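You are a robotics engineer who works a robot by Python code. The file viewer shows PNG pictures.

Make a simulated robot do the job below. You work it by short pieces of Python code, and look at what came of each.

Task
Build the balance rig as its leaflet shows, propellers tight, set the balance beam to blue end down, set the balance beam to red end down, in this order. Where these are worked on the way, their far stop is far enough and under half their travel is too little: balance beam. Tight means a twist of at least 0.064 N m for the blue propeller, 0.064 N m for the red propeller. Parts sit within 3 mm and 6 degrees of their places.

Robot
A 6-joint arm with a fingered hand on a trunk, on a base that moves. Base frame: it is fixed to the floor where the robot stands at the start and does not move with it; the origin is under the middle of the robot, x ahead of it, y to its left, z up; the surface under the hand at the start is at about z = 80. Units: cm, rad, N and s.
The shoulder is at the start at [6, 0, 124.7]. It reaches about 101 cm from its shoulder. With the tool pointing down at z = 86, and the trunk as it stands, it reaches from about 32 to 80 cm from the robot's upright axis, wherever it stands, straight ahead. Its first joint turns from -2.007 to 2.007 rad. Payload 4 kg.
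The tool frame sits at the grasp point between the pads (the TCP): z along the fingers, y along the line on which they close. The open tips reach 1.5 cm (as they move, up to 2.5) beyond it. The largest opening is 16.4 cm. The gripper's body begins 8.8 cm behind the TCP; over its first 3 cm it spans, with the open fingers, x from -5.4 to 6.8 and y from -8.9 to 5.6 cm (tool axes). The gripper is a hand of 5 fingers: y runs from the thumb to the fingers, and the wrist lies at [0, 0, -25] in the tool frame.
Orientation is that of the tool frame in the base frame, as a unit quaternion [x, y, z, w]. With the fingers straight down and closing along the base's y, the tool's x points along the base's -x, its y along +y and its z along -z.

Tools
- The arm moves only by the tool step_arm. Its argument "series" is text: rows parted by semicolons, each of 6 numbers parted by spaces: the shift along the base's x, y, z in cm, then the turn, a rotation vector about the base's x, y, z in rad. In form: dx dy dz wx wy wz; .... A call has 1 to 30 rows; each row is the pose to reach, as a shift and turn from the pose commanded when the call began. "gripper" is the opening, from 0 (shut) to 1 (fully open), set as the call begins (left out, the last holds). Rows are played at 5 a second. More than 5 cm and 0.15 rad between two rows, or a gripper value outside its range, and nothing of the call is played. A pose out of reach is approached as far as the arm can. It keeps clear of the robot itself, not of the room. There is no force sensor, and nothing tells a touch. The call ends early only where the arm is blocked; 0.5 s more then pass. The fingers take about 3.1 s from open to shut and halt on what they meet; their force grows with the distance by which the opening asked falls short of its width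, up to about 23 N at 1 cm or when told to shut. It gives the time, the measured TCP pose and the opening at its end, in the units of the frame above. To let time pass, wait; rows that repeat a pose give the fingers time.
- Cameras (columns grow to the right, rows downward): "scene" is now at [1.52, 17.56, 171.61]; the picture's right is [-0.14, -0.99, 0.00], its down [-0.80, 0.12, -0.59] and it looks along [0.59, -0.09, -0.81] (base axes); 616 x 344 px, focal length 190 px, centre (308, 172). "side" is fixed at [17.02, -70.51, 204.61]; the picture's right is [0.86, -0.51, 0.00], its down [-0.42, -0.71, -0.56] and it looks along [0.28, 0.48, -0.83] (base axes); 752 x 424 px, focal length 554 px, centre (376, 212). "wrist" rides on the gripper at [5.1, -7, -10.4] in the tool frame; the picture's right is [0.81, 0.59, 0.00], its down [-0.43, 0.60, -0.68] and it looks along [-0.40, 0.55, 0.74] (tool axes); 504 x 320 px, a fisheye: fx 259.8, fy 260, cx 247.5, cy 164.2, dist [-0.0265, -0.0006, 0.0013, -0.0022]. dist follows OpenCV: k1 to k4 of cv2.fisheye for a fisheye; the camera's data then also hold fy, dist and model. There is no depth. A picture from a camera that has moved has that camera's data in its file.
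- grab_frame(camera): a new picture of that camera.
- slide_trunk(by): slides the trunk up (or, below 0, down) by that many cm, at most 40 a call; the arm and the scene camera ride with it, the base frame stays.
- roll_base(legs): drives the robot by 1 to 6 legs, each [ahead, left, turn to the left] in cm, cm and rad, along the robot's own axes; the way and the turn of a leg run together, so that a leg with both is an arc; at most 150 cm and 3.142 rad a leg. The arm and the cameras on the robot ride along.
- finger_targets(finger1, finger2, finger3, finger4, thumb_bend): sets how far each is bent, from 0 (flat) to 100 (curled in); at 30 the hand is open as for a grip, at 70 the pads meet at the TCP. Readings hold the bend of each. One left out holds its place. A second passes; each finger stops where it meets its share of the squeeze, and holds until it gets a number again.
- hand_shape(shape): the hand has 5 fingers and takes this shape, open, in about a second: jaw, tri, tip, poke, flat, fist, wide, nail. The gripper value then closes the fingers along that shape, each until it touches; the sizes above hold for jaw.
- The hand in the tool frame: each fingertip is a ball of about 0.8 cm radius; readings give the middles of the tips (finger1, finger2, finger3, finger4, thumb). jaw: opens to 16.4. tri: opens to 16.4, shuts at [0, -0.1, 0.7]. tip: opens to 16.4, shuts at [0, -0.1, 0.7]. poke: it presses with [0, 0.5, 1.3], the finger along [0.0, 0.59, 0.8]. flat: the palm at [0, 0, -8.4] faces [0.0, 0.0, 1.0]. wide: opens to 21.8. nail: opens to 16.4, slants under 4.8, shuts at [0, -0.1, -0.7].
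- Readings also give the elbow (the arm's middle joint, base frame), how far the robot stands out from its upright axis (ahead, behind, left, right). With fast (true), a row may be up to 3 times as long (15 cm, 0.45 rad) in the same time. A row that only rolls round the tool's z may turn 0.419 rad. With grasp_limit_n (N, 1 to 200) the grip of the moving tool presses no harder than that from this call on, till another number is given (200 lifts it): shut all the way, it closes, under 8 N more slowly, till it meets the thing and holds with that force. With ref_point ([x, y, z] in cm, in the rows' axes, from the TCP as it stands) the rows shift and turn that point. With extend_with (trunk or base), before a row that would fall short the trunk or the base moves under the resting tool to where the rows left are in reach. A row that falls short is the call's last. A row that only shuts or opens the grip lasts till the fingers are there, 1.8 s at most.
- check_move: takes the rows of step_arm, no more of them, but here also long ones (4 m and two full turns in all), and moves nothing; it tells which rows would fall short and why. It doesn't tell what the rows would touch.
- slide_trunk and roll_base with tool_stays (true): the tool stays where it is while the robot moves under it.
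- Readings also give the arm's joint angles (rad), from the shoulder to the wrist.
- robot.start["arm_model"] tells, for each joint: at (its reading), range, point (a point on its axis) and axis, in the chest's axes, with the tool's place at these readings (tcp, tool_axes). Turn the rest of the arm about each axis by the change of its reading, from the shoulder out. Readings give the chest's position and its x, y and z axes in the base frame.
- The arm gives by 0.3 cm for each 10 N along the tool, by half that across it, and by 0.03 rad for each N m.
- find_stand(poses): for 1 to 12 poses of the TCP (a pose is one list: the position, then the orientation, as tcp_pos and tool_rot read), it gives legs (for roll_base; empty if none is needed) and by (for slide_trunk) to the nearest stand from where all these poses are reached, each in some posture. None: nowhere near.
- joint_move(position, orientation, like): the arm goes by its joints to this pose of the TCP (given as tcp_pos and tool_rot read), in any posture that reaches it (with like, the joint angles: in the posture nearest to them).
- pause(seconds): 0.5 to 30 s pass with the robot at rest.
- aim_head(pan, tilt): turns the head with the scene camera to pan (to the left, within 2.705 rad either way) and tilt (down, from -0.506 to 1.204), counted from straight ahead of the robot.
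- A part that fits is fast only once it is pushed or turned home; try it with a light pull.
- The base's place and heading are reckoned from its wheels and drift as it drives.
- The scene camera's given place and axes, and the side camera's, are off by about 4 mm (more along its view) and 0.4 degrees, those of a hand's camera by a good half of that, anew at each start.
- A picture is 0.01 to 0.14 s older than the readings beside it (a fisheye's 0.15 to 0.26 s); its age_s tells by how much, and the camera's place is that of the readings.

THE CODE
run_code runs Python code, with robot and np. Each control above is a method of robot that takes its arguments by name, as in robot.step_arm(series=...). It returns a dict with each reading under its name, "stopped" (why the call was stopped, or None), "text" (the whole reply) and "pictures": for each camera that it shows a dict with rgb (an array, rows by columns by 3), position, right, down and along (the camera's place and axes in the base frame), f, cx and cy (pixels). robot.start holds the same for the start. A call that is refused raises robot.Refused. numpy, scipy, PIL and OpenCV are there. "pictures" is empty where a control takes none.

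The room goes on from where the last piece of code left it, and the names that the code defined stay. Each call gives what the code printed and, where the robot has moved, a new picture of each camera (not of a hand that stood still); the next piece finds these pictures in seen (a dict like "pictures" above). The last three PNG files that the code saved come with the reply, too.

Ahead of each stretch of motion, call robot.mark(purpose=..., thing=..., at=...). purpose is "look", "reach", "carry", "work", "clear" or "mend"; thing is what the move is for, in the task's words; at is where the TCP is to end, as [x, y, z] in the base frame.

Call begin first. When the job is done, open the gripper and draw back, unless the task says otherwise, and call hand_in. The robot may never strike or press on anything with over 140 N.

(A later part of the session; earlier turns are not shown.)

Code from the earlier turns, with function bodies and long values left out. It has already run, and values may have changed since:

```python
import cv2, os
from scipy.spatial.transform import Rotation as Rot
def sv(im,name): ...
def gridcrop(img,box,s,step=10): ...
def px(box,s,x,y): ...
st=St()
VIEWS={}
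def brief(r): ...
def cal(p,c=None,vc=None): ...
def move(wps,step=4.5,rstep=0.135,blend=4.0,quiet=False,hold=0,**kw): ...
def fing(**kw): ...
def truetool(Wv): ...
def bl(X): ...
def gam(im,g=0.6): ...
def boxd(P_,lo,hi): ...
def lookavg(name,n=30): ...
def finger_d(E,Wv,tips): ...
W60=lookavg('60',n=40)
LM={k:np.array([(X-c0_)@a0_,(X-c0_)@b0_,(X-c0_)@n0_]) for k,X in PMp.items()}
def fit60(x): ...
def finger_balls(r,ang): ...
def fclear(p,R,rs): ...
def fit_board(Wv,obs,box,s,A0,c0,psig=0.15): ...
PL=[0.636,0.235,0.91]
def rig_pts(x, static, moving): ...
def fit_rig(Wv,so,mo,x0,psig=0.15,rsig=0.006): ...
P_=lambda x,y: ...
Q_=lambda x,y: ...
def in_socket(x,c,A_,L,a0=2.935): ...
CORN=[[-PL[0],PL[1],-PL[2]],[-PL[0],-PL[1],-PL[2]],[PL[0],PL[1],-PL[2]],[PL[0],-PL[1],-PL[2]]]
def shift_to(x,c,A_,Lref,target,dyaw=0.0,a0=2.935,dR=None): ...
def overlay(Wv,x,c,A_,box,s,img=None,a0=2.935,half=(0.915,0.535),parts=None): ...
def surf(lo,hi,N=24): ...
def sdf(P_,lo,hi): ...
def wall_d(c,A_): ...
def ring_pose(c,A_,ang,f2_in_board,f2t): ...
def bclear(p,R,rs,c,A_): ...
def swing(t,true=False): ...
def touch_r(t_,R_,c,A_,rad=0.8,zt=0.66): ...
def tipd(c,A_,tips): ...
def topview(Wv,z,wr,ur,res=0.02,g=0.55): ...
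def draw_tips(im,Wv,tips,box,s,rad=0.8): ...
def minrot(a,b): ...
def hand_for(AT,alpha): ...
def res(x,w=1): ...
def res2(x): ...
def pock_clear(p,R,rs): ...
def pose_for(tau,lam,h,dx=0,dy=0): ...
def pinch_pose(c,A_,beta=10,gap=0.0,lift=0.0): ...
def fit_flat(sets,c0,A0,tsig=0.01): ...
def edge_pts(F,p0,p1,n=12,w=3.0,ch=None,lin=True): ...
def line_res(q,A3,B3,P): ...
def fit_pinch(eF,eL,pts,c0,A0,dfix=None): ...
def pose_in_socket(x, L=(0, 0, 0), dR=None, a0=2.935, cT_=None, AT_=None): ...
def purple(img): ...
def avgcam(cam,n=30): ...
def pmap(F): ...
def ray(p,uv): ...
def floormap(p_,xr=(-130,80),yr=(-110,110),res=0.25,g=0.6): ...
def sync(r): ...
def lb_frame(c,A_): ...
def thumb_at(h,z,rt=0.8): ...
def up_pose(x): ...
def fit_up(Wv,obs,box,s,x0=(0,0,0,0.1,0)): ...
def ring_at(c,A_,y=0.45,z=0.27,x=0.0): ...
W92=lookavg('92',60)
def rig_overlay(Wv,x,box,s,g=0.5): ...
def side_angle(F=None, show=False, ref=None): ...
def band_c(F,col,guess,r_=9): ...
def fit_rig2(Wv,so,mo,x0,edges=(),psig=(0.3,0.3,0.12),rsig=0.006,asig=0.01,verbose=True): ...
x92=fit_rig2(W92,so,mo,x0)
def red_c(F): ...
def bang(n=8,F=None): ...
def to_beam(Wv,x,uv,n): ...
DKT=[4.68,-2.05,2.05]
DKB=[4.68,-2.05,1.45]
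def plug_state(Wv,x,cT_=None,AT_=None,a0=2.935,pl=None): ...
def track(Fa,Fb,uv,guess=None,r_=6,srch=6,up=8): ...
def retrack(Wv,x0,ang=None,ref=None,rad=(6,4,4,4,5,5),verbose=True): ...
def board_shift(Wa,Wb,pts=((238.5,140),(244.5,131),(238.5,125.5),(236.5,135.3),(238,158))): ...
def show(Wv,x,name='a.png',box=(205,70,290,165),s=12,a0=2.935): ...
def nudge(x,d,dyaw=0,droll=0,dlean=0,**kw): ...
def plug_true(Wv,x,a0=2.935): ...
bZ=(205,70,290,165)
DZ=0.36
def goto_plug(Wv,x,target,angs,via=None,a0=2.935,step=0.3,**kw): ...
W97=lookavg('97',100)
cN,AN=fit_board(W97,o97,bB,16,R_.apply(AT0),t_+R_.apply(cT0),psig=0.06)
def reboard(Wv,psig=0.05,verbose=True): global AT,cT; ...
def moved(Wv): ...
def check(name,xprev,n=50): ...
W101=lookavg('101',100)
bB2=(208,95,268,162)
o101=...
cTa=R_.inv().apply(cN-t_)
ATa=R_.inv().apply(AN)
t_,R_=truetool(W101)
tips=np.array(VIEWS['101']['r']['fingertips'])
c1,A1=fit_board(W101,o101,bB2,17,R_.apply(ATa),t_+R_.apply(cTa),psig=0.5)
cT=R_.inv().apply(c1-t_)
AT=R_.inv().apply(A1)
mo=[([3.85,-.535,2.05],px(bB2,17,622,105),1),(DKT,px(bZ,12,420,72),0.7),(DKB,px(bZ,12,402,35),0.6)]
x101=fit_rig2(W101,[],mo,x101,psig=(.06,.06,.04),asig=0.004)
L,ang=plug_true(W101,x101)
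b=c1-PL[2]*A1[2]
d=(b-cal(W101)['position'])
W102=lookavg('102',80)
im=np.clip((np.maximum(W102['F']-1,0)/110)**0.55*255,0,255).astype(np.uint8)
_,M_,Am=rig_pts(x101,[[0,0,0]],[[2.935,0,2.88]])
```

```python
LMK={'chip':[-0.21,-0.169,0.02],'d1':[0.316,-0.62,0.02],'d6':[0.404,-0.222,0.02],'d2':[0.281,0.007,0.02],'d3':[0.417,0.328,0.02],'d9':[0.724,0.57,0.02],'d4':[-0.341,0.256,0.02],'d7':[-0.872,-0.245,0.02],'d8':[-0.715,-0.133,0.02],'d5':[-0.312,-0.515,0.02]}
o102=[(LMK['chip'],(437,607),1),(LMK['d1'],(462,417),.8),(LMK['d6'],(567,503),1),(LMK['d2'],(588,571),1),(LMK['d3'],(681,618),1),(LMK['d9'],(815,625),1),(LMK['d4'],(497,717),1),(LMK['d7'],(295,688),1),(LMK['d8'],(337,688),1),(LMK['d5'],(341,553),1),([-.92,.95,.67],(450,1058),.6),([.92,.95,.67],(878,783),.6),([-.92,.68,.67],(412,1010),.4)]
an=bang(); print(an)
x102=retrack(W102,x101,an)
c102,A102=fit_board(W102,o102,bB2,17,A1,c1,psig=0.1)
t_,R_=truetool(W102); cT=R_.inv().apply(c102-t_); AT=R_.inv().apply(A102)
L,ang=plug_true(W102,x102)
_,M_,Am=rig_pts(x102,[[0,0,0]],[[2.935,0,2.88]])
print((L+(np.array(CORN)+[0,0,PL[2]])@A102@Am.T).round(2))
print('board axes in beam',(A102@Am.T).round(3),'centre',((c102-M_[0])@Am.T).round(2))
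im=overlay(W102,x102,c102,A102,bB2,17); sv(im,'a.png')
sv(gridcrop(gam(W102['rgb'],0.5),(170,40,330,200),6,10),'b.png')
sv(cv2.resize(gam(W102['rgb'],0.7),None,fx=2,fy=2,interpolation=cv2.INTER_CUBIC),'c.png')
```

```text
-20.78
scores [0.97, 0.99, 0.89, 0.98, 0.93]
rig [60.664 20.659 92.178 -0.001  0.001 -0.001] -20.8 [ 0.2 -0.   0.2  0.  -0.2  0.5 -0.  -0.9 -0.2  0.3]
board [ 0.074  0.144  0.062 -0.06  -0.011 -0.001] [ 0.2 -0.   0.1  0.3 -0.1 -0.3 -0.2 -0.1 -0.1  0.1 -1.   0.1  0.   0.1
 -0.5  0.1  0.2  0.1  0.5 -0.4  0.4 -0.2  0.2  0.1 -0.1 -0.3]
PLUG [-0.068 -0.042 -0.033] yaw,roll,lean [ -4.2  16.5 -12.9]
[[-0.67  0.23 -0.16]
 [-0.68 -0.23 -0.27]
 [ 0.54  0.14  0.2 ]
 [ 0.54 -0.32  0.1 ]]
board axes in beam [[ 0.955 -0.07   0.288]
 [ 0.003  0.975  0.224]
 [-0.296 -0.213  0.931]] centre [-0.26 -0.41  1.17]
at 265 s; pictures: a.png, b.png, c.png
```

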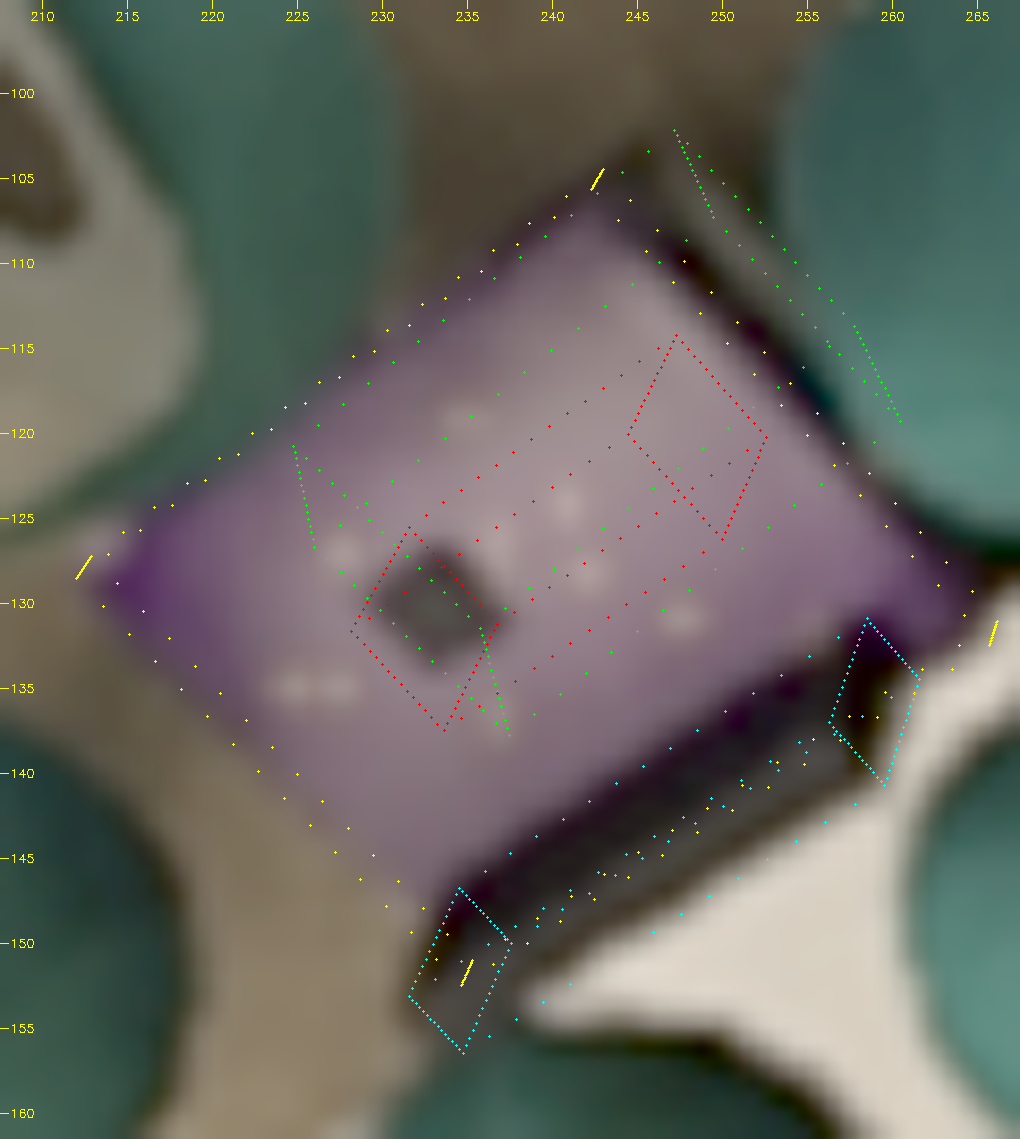

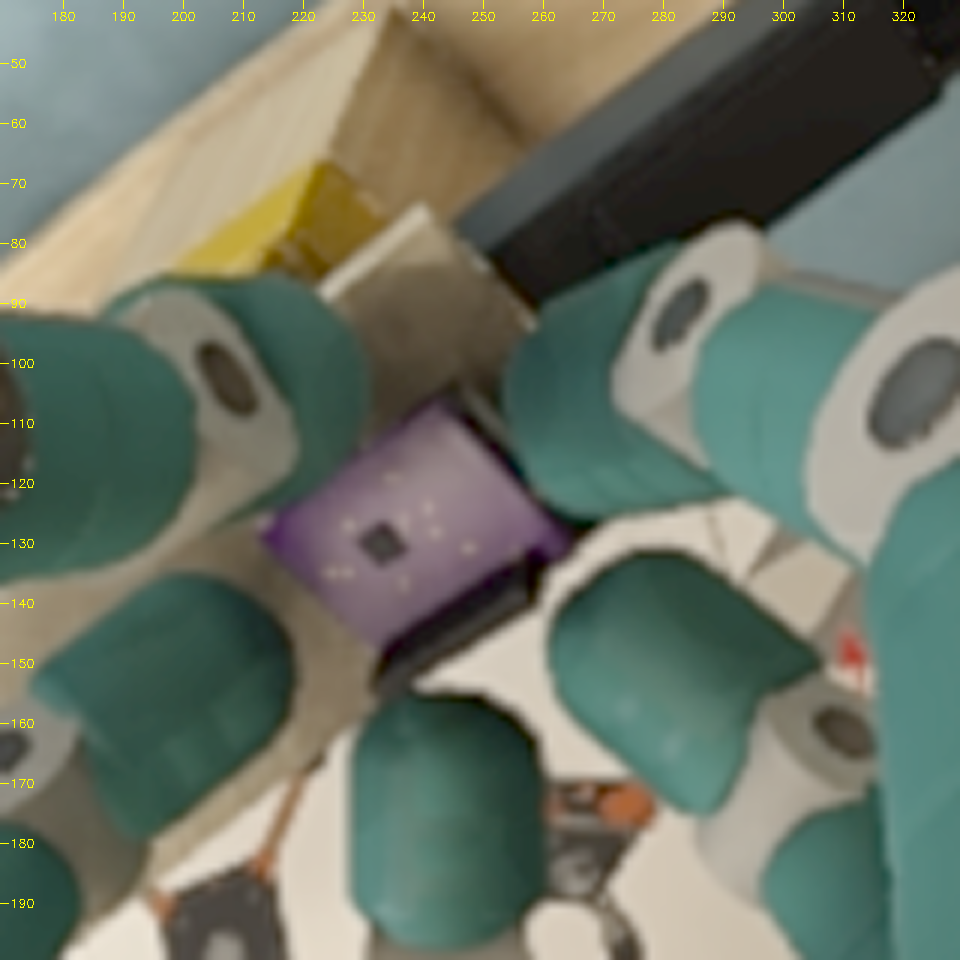

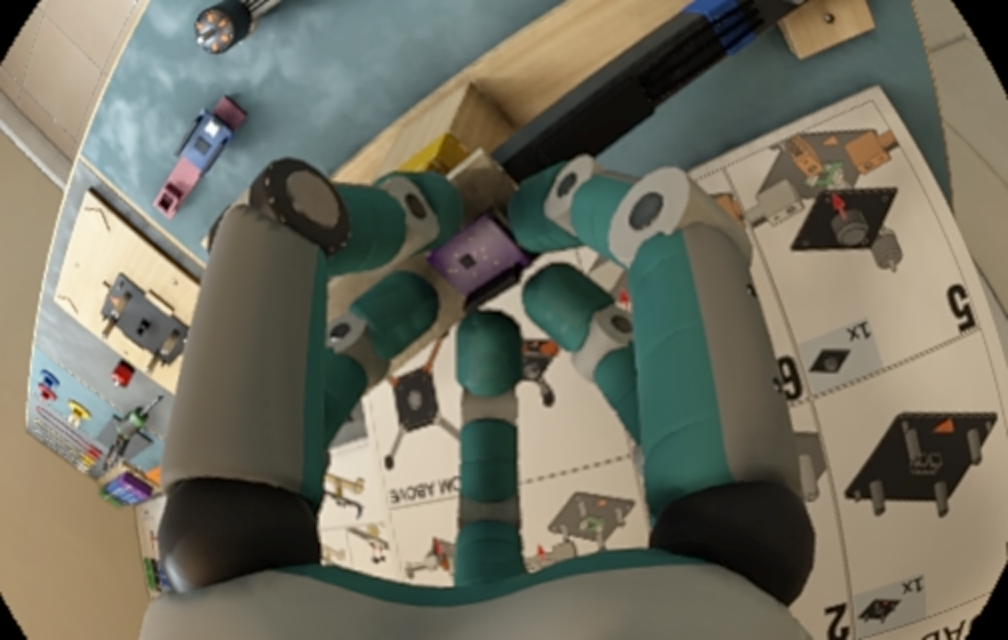

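```python
tips=np.array(st.last['fingertips'])
t_,R_=truetool(W102)
for nm,tp in zip(['f1','f2','f3','f4','th'],tips):
    X=t_+R_.apply(tp); Lb=(X-c102)@A102.T; Ls=(X-M_[0])@Am.T
    print(nm,'in board',Lb.round(2),'pcb d',boxd(Lb[None],[-1.19,-.98,-.16],[1.19,.98,0]).round(2),'hdr',boxd(Lb[None],[-.92,.68,0],[.92,.95,.67]).round(2),'in socket',Ls.round(2))
print('cT',cT,'AT',AT)
print('tool axes in beam',(R_.as_matrix().T@Am.T).round(3))
print(sorted(VIEWS.keys(),key=lambda s:(len(s),s)))
for nm in ['W57','W58','W59','W60','W92','W93']:
    Wv=globals()[nm]; print(nm,Wv['position'],Wv['rgb'].shape)
ims=[]
for nm in ['W57','W58','W60','W92']:
    Wv=globals()[nm]; ims.append(gridcrop(gam(Wv['rgb'],0.5),(190,60,300,190),5,10))
sv(np.vstack([np.hstack(ims[:2]),np.hstack(ims[2:])]),'a.png')
```

```text
f1 in board [2.39 0.   0.29] pcb d [1.24] hdr [1.62] in socket [ 1.94 -0.63  2.14]
f2 in board [0.84 2.01 0.06] pcb d [1.04] hdr [1.06] in socket [0.53 1.48 1.93]
f3 in board [-1.18  1.95  0.23] pcb d [0.99] hdr [1.03] in socket [-1.45  1.52  1.49]
f4 in board [-2.14 -0.39  0.8 ] pcb d [1.25] hdr [1.63] in socket [-2.55 -0.81  1.22]
th in board [ 0.4  -1.99  1.01] pcb d [1.43] hdr [2.7] in socket [-0.19 -2.59  1.79]
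cT [-0.067 -0.461  1.229] AT [[ 0.99  -0.114 -0.085]
 [ 0.094  0.973 -0.212]
 [-0.107 -0.202 -0.974]]
tool axes in beam [[ 0.977  0.045  0.206]
 [-0.046  0.999 -0.003]
 [ 0.206  0.007 -0.978]]
['0', '1', '2', '3', '4', '5', '6', '7', '8', '9', '10', '11', '12', '13', '14', '15', '16', '17', '18', '19', '20', '21', '22', '23', '24', '25', '26', '27', '28', '29', '30', '31', '32', '33', '34', '35', '36', '37', '38', '39', '40', '41', '42', '43', '44', '45', '46', '47', '48', '49', '50', '51', '52', '53', '54', '55', '56', '57', '58', '59', '60', '61', '62', '63', '64', '65', '66', '67', '68', '69', '70', '71', '72', '73', '74', '75', '76', '77', '78', '79', '80', '81', '82', '83', '84', '85', '86', '87', '88', '89', '90', '91', '92', '93', '94', '95', '96', '97', '98', '99', '100', '101', '102']
W57 [ 46.228  39.736 107.572] (320, 504, 3)
W58 [ 46.184  39.684 106.149] (320, 504, 3)
W59 [ 46.182  39.674 106.5  ] (320, 504, 3)
W60 [ 46.184  39.692 108.496] (320, 504, 3)
W92 [ 43.862  41.904 107.078] (320, 504, 3)
W93 [ 43.9    41.65  104.186] (320, 504, 3)
at 265 s; pictures: a.png
```

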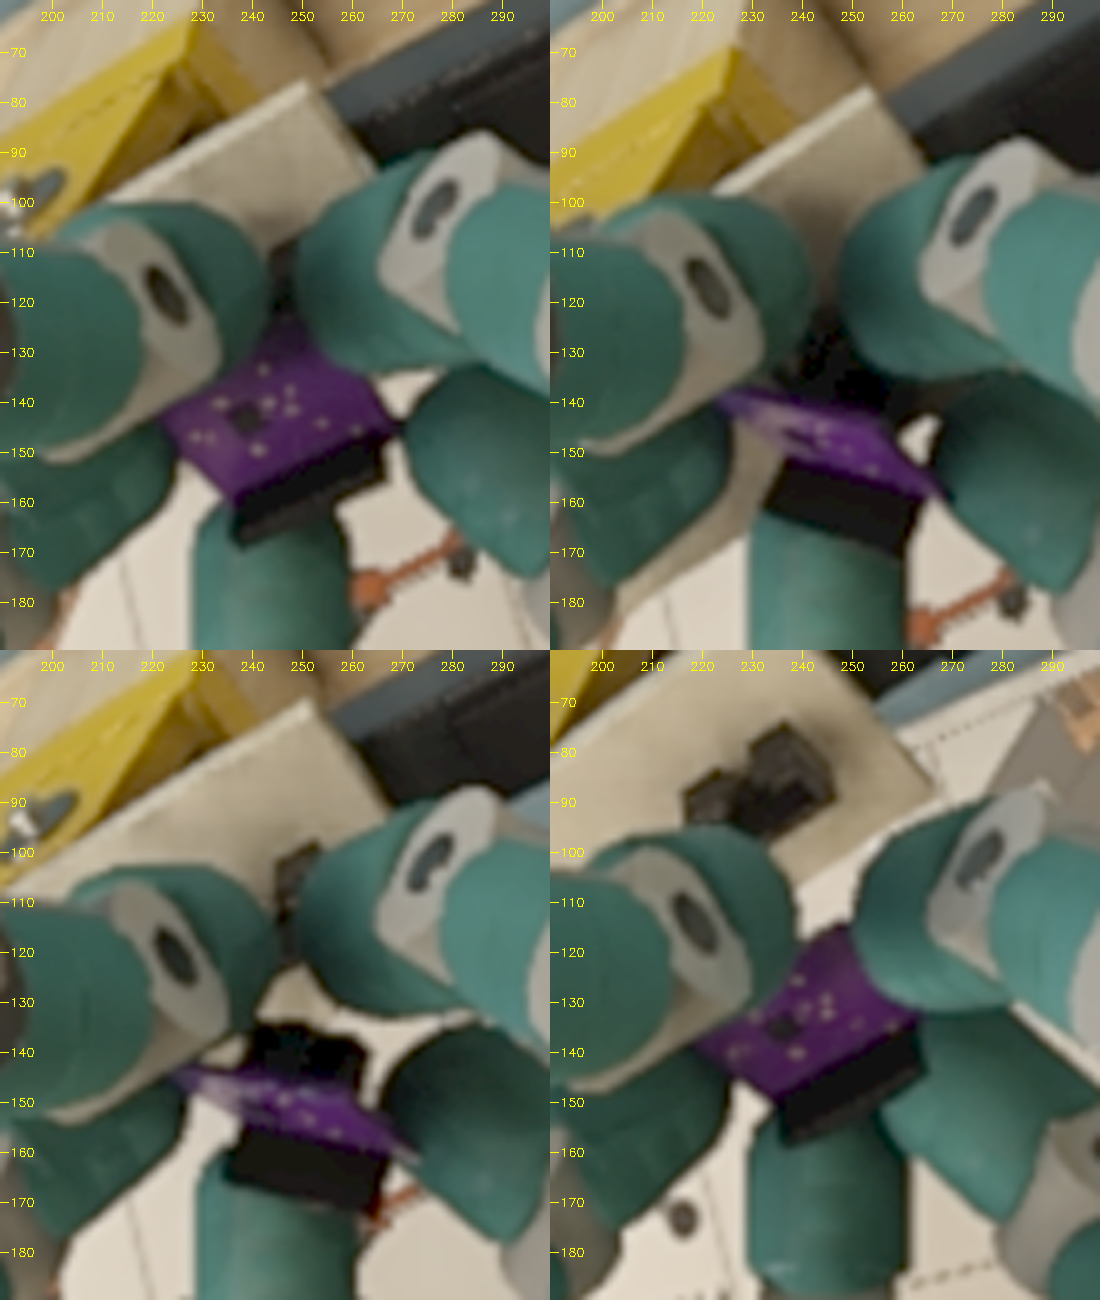

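```python
def stretch(F,box,s,lo=None,hi=None,g=0.6):
    sub=F[box[1]:box[3],box[0]:box[2]].astype(float)
    lo=np.percentile(sub,0.5) if lo is None else lo; hi=np.percentile(sub,60) if hi is None else hi
    im=np.clip((F.astype(float)-lo)/(hi-lo),0,1)**g*255
    return gridcrop(im.astype(np.uint8),box,s,5)
im=stretch(W92['F'],(208,66,256,104),22,lo=10,hi=80,g=0.9)
_,Mx,Amx=rig_pts(x92,[[0,0,0]],[[2.935,0,2.88]])
sv(im,'a.png')
im=stretch(W60['F'],(220,122,276,178),19,lo=0,hi=40,g=0.8); sv(im,'b.png')
im=stretch(W102['F'],(225,90,275,140),21,lo=5,hi=90,g=0.8); sv(im,'c.png')
```

```text
at 265 s; pictures: a.png, b.png, c.png
```

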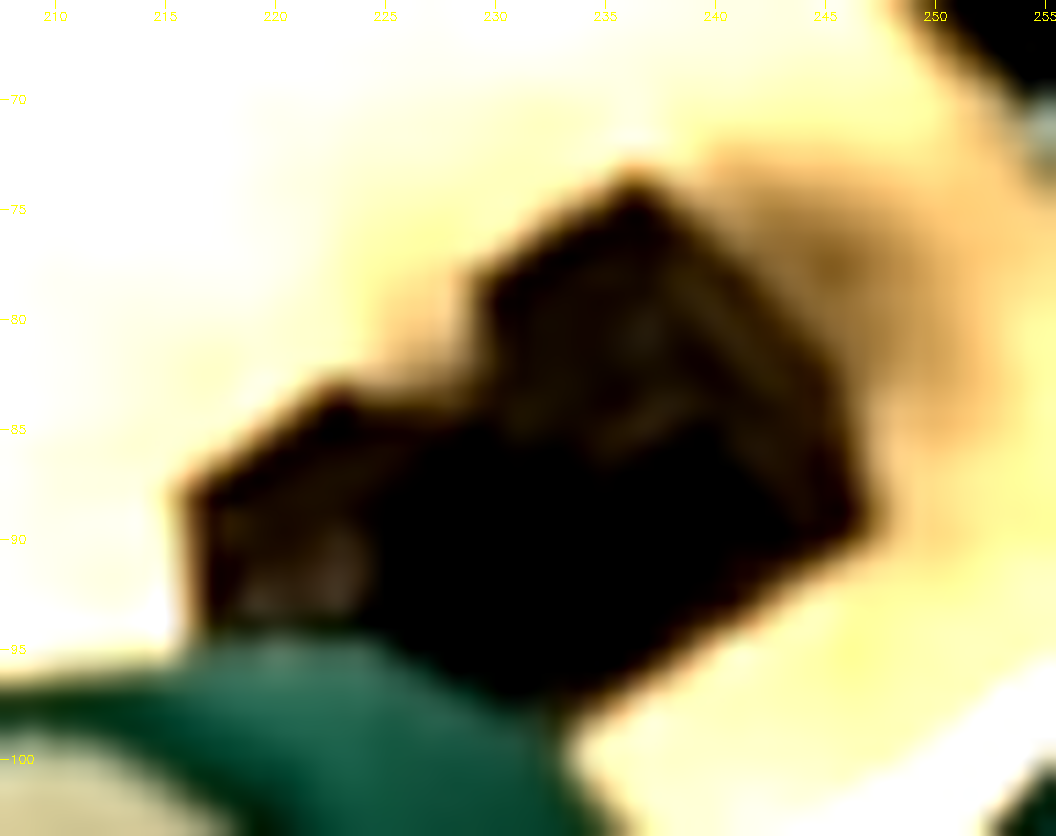

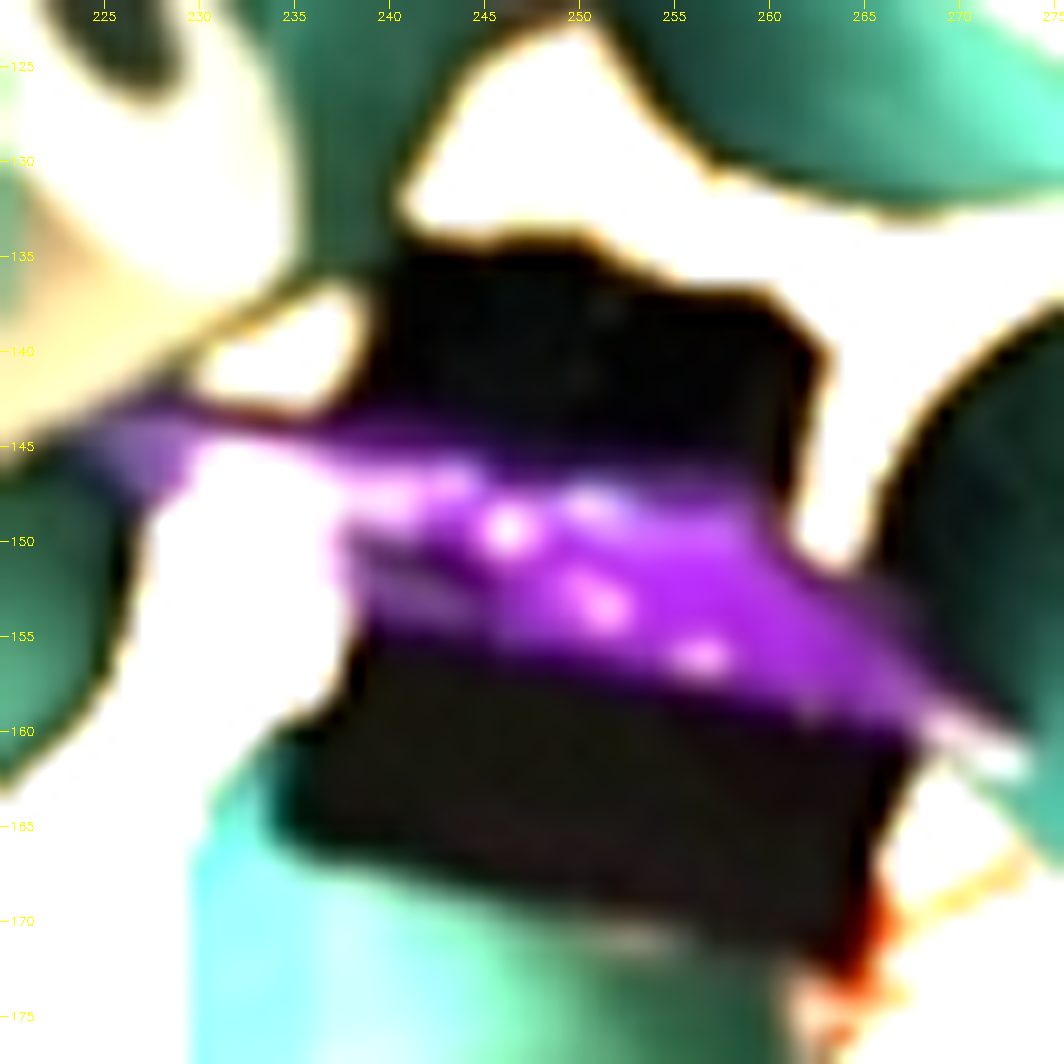

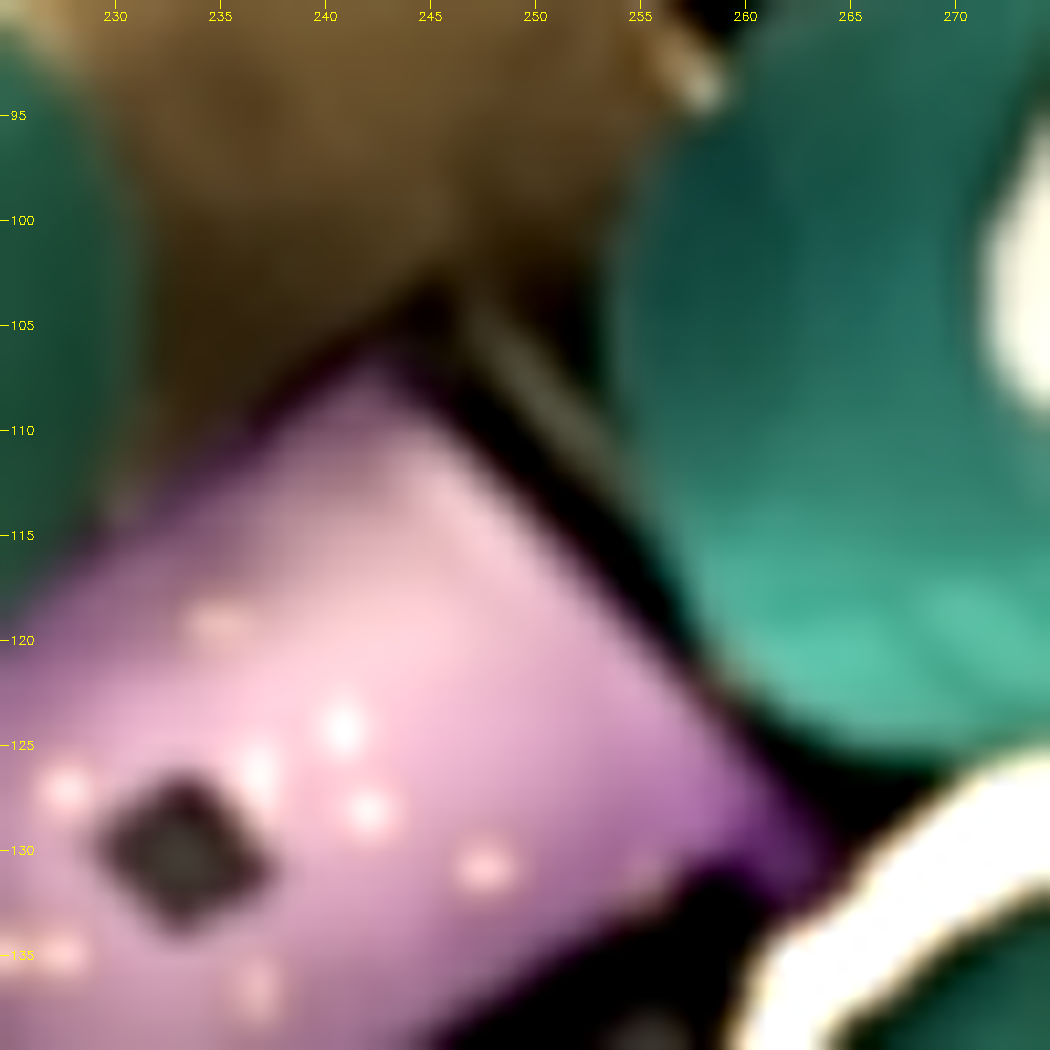

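```python
t_,R_=truetool(W102)
f1t=np.array([1.03*np.cos(np.radians(-18)),1.03*np.sin(np.radians(-18)),0.68])
want=c102+np.array([0.85,-0.17,1.12])@A102
d=want-(t_+R_.apply(f1t)); print('shift in beam',(d@Am.T).round(2))
for k in (0.33,0.66,1):
    print([ (round(float(min(boxd(((t_+k*d+R_.apply(tp)-c102)@A102.T)[None],[-1.19,-.98,-.16],[1.19,.98,0]).min(),boxd(((t_+k*d+R_.apply(tp)-c102)@A102.T)[None],[-.92,.68,0],[.92,.95,.67]).min())),2)) for tp in tips])
for r_ in np.arange(2.4,0.9,-0.2):
    tp=np.array([r_*np.cos(np.radians(-18)),r_*np.sin(np.radians(-18)),0.7]); Lb=((t_+d+R_.apply(tp)-c102)@A102.T)[None]
    print(round(r_,1),Lb.round(2),boxd(Lb,[-1.19,-.98,-.16],[1.19,.98,0]).round(2),boxd(Lb,[-.92,.68,0],[.92,.95,.67]).round(2))
```

```text
shift in beam [-0.42 -0.65  0.5 ]
[1.25, 0.89, 0.89, 1.46, 1.73]
[1.31, 0.72, 0.77, 1.69, 2.02]
[1.42, 0.55, 0.73, 1.93, 2.32]
2.4 [[ 2.19 -0.46  1.05]] [1.45] [1.75]
2.2 [[ 1.99 -0.42  1.05]] [1.32] [1.58]
2.0 [[ 1.8  -0.38  1.06]] [1.22] [1.43]
1.8 [[ 1.6  -0.34  1.07]] [1.15] [1.29]
1.6 [[ 1.4  -0.29  1.08]] [1.1] [1.16]
1.4 [[ 1.21 -0.25  1.09]] [1.09] [1.06]
1.2 [[ 1.01 -0.21  1.09]] [1.09] [0.99]
1.0 [[ 0.82 -0.17  1.1 ]] [1.1] [0.95]
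at 265 s; pictures: none, as the robot has not moved
```

```python
robot.mark(purpose='work',thing='purple board',at=[float(v) for v in (st.p+d).round(1)])
r=robot.finger_targets(finger2=60,finger3=60); st.last=r
r=move([(st.p+0.45*Am[2],None),(st.p+d+0.05*Am[2],None)],step=0.5,blend=0,hold=2,quiet=True)
r=fing(finger1=69)
W103=lookavg('103',40); an=bang(); print('BEAM',an)
x103=retrack(W103,x102,an)
im=overlay(W103,x103,c102,A102,(205,85,285,175),12); draw_tips(im,W103,np.array(st.last['fingertips']),(205,85,285,175),12); sv(im,'a.png')
```

```text
t 269.0 tcp [53.13, 36.67, 96.93] rot [0.644, 0.761, -0.045, 0.064] open 1.09 stopped None
  err [-0.452 -0.001  0.042] rot err(mrad) [ 2.66  -0.303  9.976] joints [-0.723, 0.819, 0.0, 1.485, -0.176, 0.915, 0.665]
  bend [66.0, 60.0, 60.0, 62.0, 61.0] tips [[1.35, -0.52, 0.7], [1.69, 2.27, 0.68], [-1.65, 2.3, 0.73], [-2.31, -0.76, 0.71], [0.03, -2.65, 0.63]]
camtool err [-0.405  0.135  0.017] [4.681 0.219 8.262]
BEAM -20.73
scores [0.98, 0.97, 0.92, 0.95, 0.92]
rig [60.617 20.636 92.119 -0.001 -0.002 -0.001] -20.7 [-0.  -0.3 -0.  -0.   3.6  3.5 -0.4 -1.3 -0.6 -0. ]
at 269 s; pictures: scene, wrist, side, a.png
```

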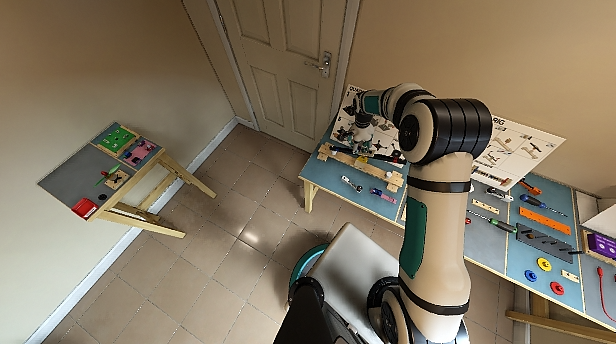

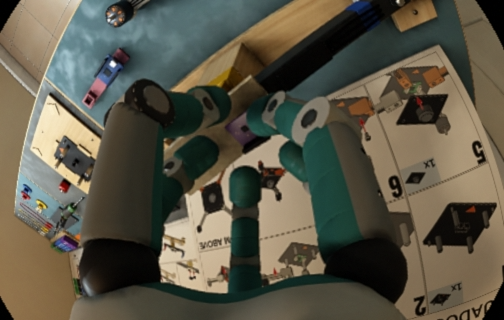

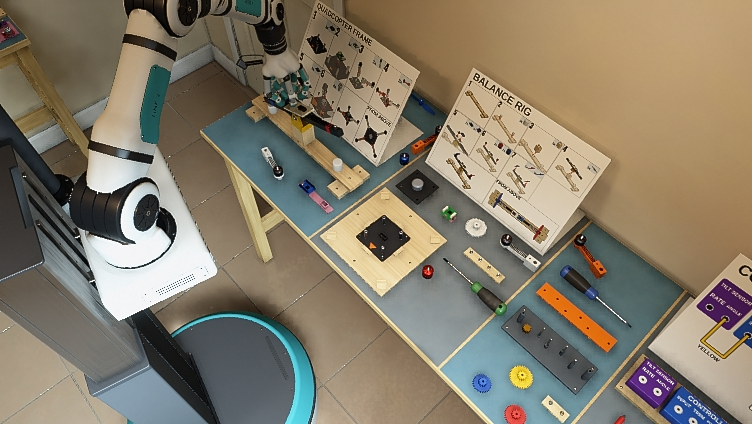

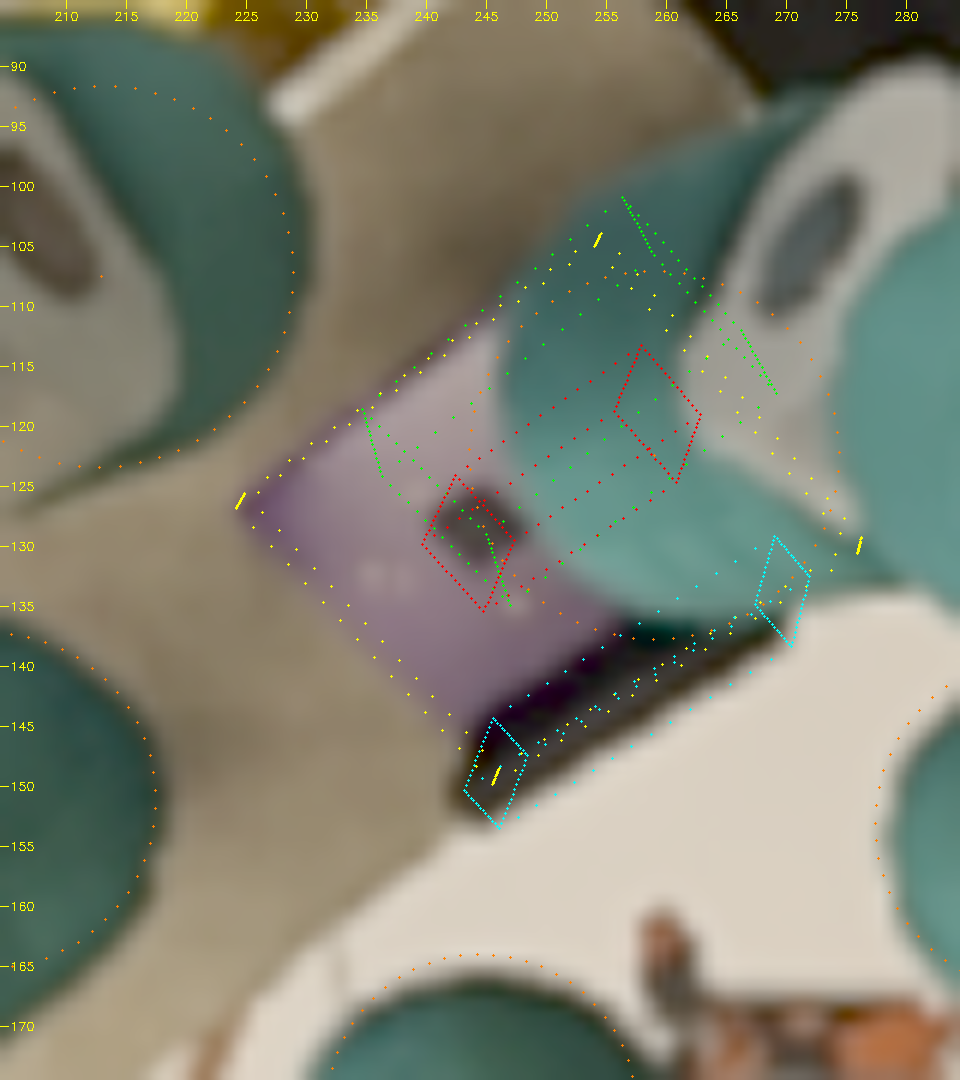

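```python
g=robot.grab_frame(camera='wrist'); print(g['text'][:900])
Wt=lookavg('103b',20)
im=overlay(Wt,x103,c102,A102,(205,85,285,175),12); draw_tips(im,Wt,np.array(g.get('fingertips',st.last['fingertips'])),(205,85,285,175),12); sv(im,'a.png')
```

```text
taken
camtool err [-0.405  0.135  0.017] [4.681 0.219 8.262]
at 269 s; pictures: a.png
```

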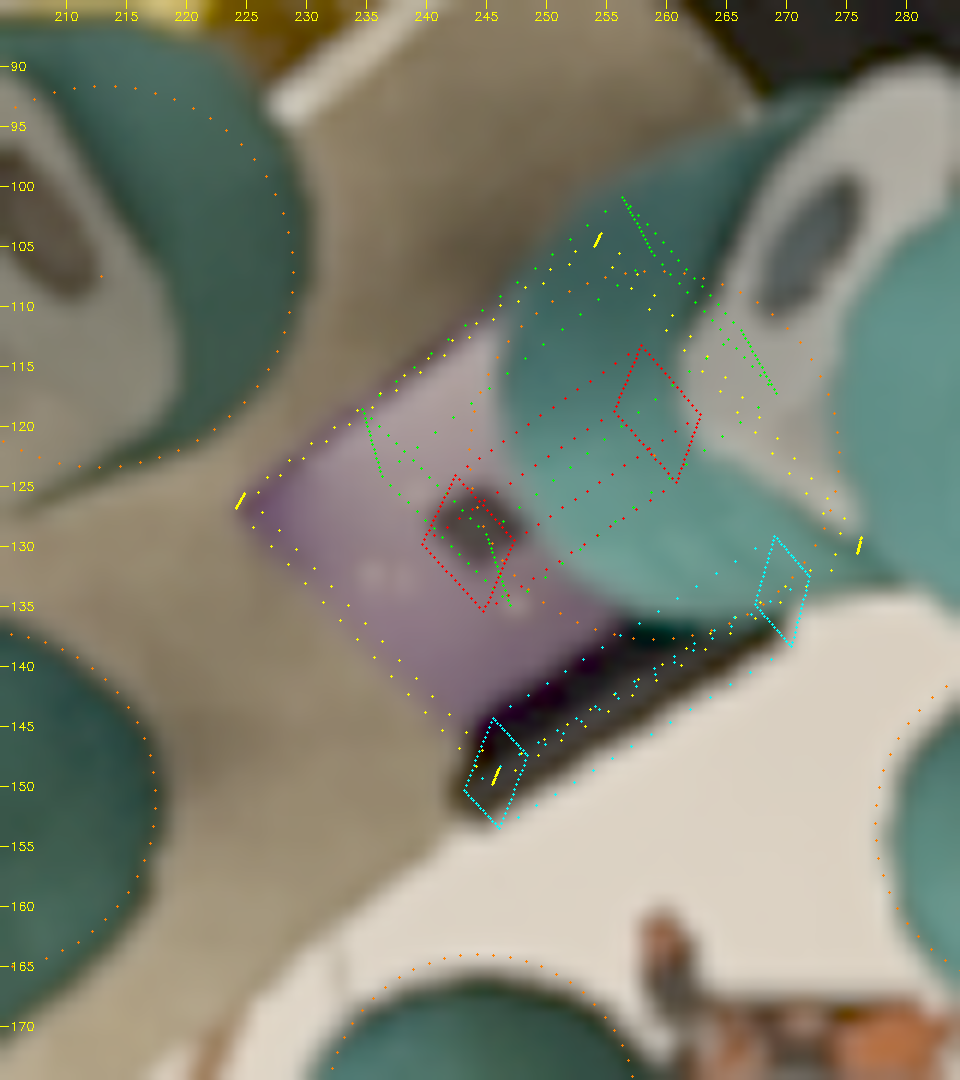

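```python
r=robot.pause(seconds=0.7); st.last=r; brief(r)
W104=lookavg('104',40)
bC3=(205,85,285,175)
im=overlay(W104,x103,c102,A102,bC3,12); draw_tips(im,W104,np.array(st.last['fingertips']),bC3,12); sv(im,'a.png')
t_,R_=truetool(W104); print(((t_+R_.apply(st.last['fingertips'][0])-c102)@A102.T).round(2))
```

```text
t 269.8 tcp [53.13, 36.66, 96.93] rot [0.644, 0.761, -0.044, 0.064] open 1.03 stopped None
  err [-0.452 -0.011  0.042] rot err(mrad) [ 4.176 -1.598 10.105] joints [-0.723, 0.819, 0.0, 1.485, -0.176, 0.915, 0.665]
  bend [69.0, 60.0, 60.0, 62.0, 61.0] tips [[0.91, -0.37, 0.71], [1.69, 2.27, 0.68], [-1.65, 2.3, 0.73], [-2.31, -0.76, 0.71], [0.03, -2.65, 0.63]]
camtool err [-0.397  0.112  0.007] [4.418 0.383 8.122]
[ 0.8  -0.22  1.16]
at 270 s; pictures: scene, wrist, side, a.png
```

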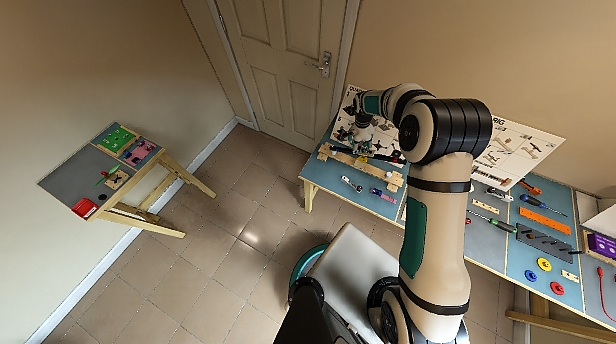

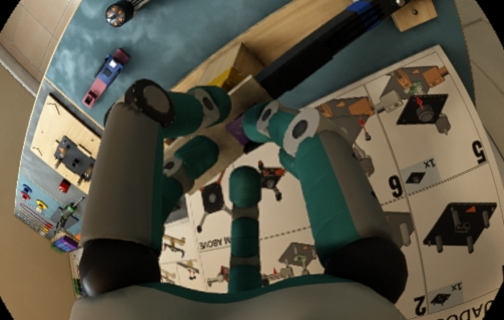

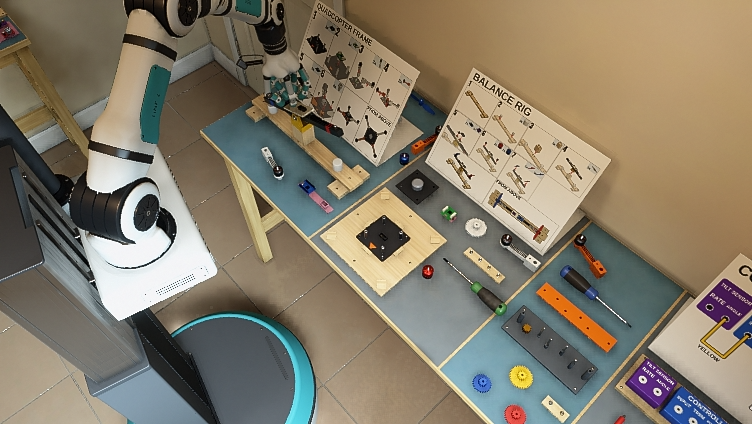

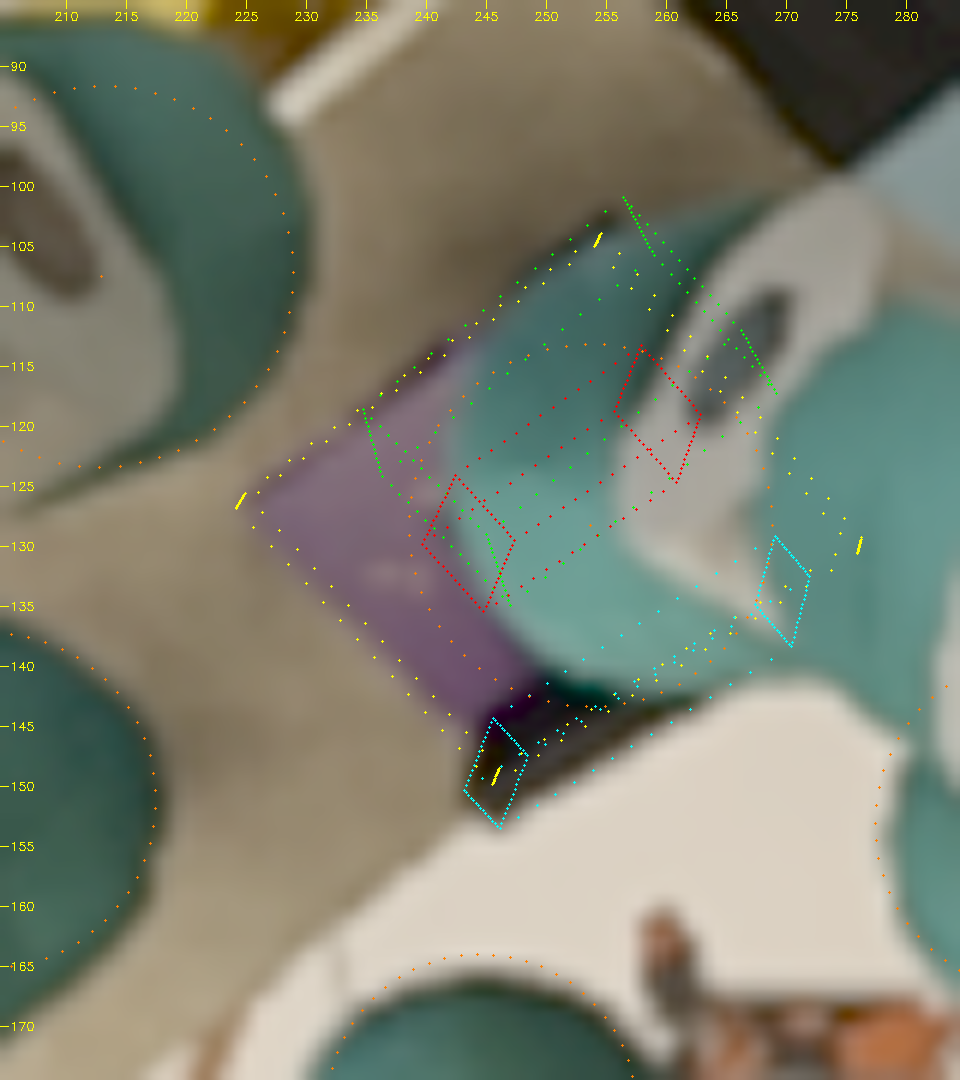

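```python
dirp=np.array([0.29,0.3,-0.91])@Am
robot.mark(purpose='work',thing='purple board',at=[float(v) for v in (st.p+0.65*dirp).round(1)])
r=move([(st.p+0.65*dirp,None)],step=0.2,blend=0,hold=2)
W105=lookavg('105',40); an=bang(); print('BEAM',an)
x105=retrack(W105,x103,an)
im=overlay(W105,x105,c102,A102,bC3,12); draw_tips(im,W105,np.array(st.last['fingertips']),bC3,12); sv(im,'a.png')
t_,R_=truetool(W105); print(((t_+R_.apply(st.last['fingertips'][0])-c102)@A102.T).round(2))
```

```text
t 271.5 tcp [53.21, 36.84, 96.6] rot [0.644, 0.761, -0.045, 0.063] open 0.99 stopped None
  err [-0.569  0.162  0.332] rot err(mrad) [3.956 1.213 9.884] joints [-0.721, 0.829, 0.0, 1.477, -0.173, 0.913, 0.661]
  bend [70.0, 60.0, 60.0, 62.0, 61.0] tips [[0.92, -0.26, 0.64], [1.69, 2.27, 0.68], [-1.65, 2.3, 0.73], [-2.31, -0.76, 0.71], [0.03, -2.65, 0.63]]
camtool err [-0.468  0.076  0.403] [ 5.915 -0.07  10.226]
BEAM -20.77
scores [0.97, 0.96, 0.91, 0.84, 0.92]
rig [60.574 20.618 92.029  0.    -0.005 -0.   ] -20.8 [-0.1 -0.6 -0.4 -0.1  3.3  3.2 -0.3 -0.6 -1.  -0.6]
[ 0.8  -0.04  0.55]
at 272 s; pictures: scene, wrist, side, a.png
```

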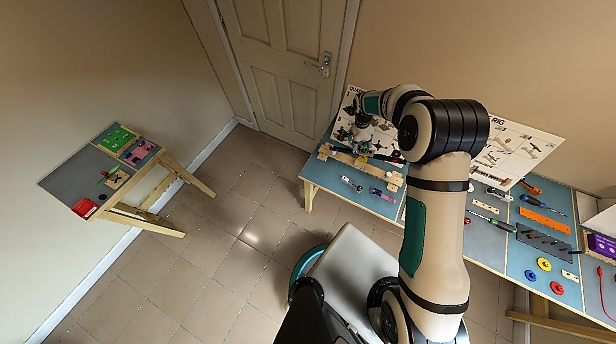

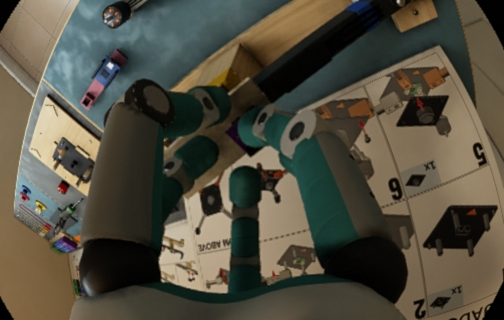

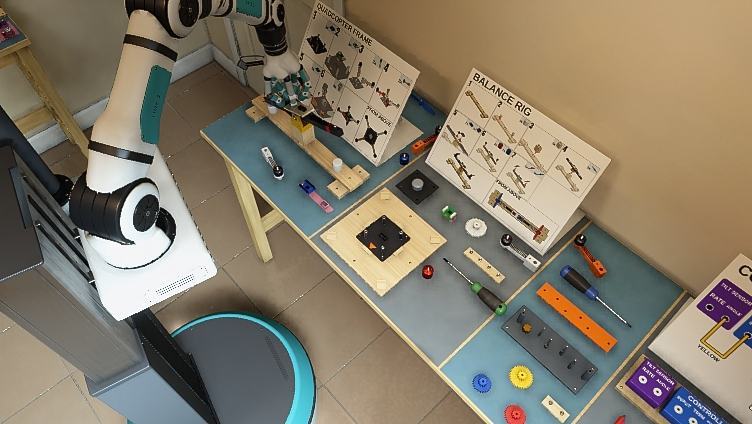

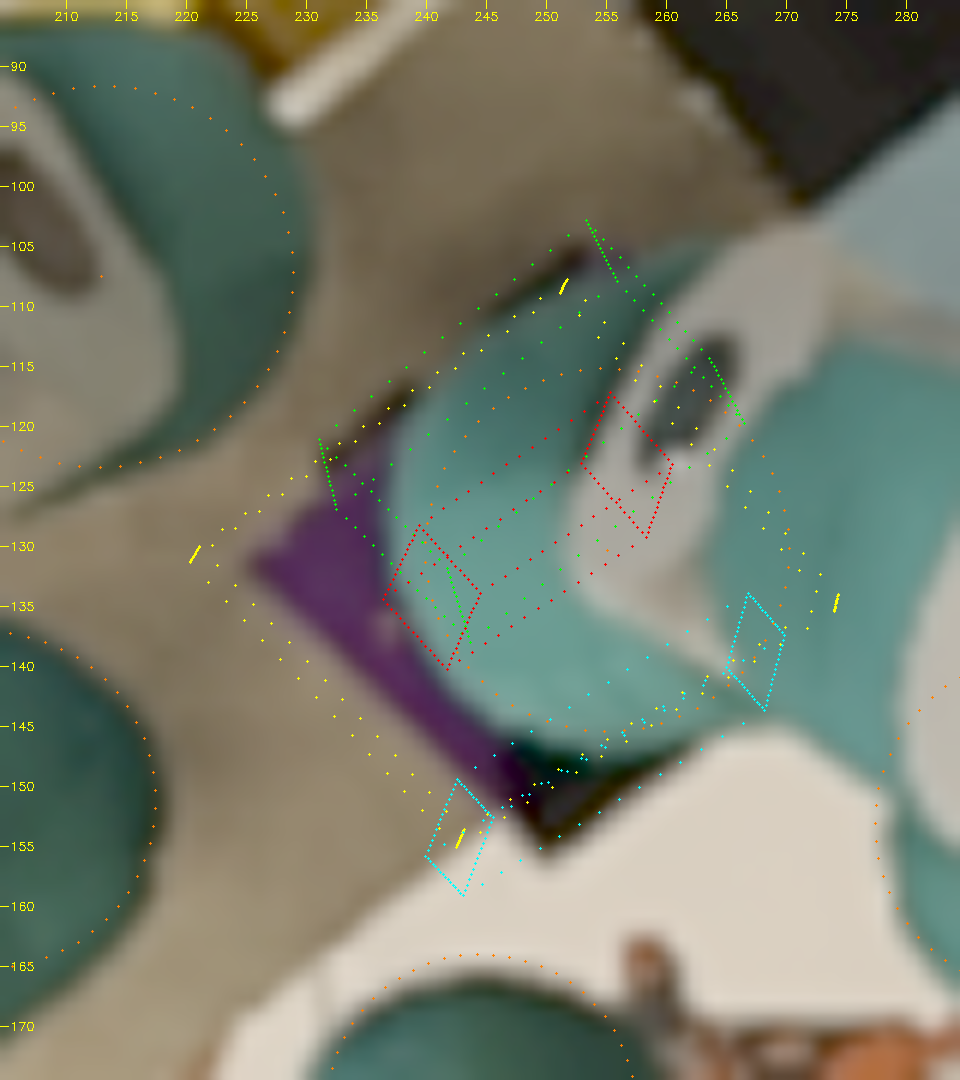

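```python
def shifted(Wv,d):
    q=dict(Wv); q['position']=Wv['position']+np.array(d); return q
W105c=shifted(W105,[-0.09,0.07,0.33])
x105=retrack(W105c,x103,an)
_,M_,Am=rig_pts(x105,[[0,0,0]],[[2.935,0,2.88]])
bD3=(215,95,275,165)
im=stretch(W105['F'],bD3,16,lo=0,hi=110,g=0.7); sv(im,'a.png')
# overlay of the upright board: on the rim, and seated
for nm,h in (('b.png',0.91),('c.png',0.16)):
    cc_=M_[0]+h*Am[2]; cc_=cc_-DZ*(cc_-cal(W105c)['position'])/-((cc_-cal(W105c)['position'])@Am[2])
    sv(overlay(W105c,x105,cc_,Am,bD3,16),nm)
```

```text
scores [0.97, 0.96, 0.94, 0.84, 0.92]
rig [60.593 20.586 92.055 -0.    -0.004 -0.   ] -20.8 [-0.1 -0.5 -0.3 -0.1  1.7  3.9 -0.3 -0.6 -1.1 -0.7]
at 272 s; pictures: a.png, b.png, c.png
```

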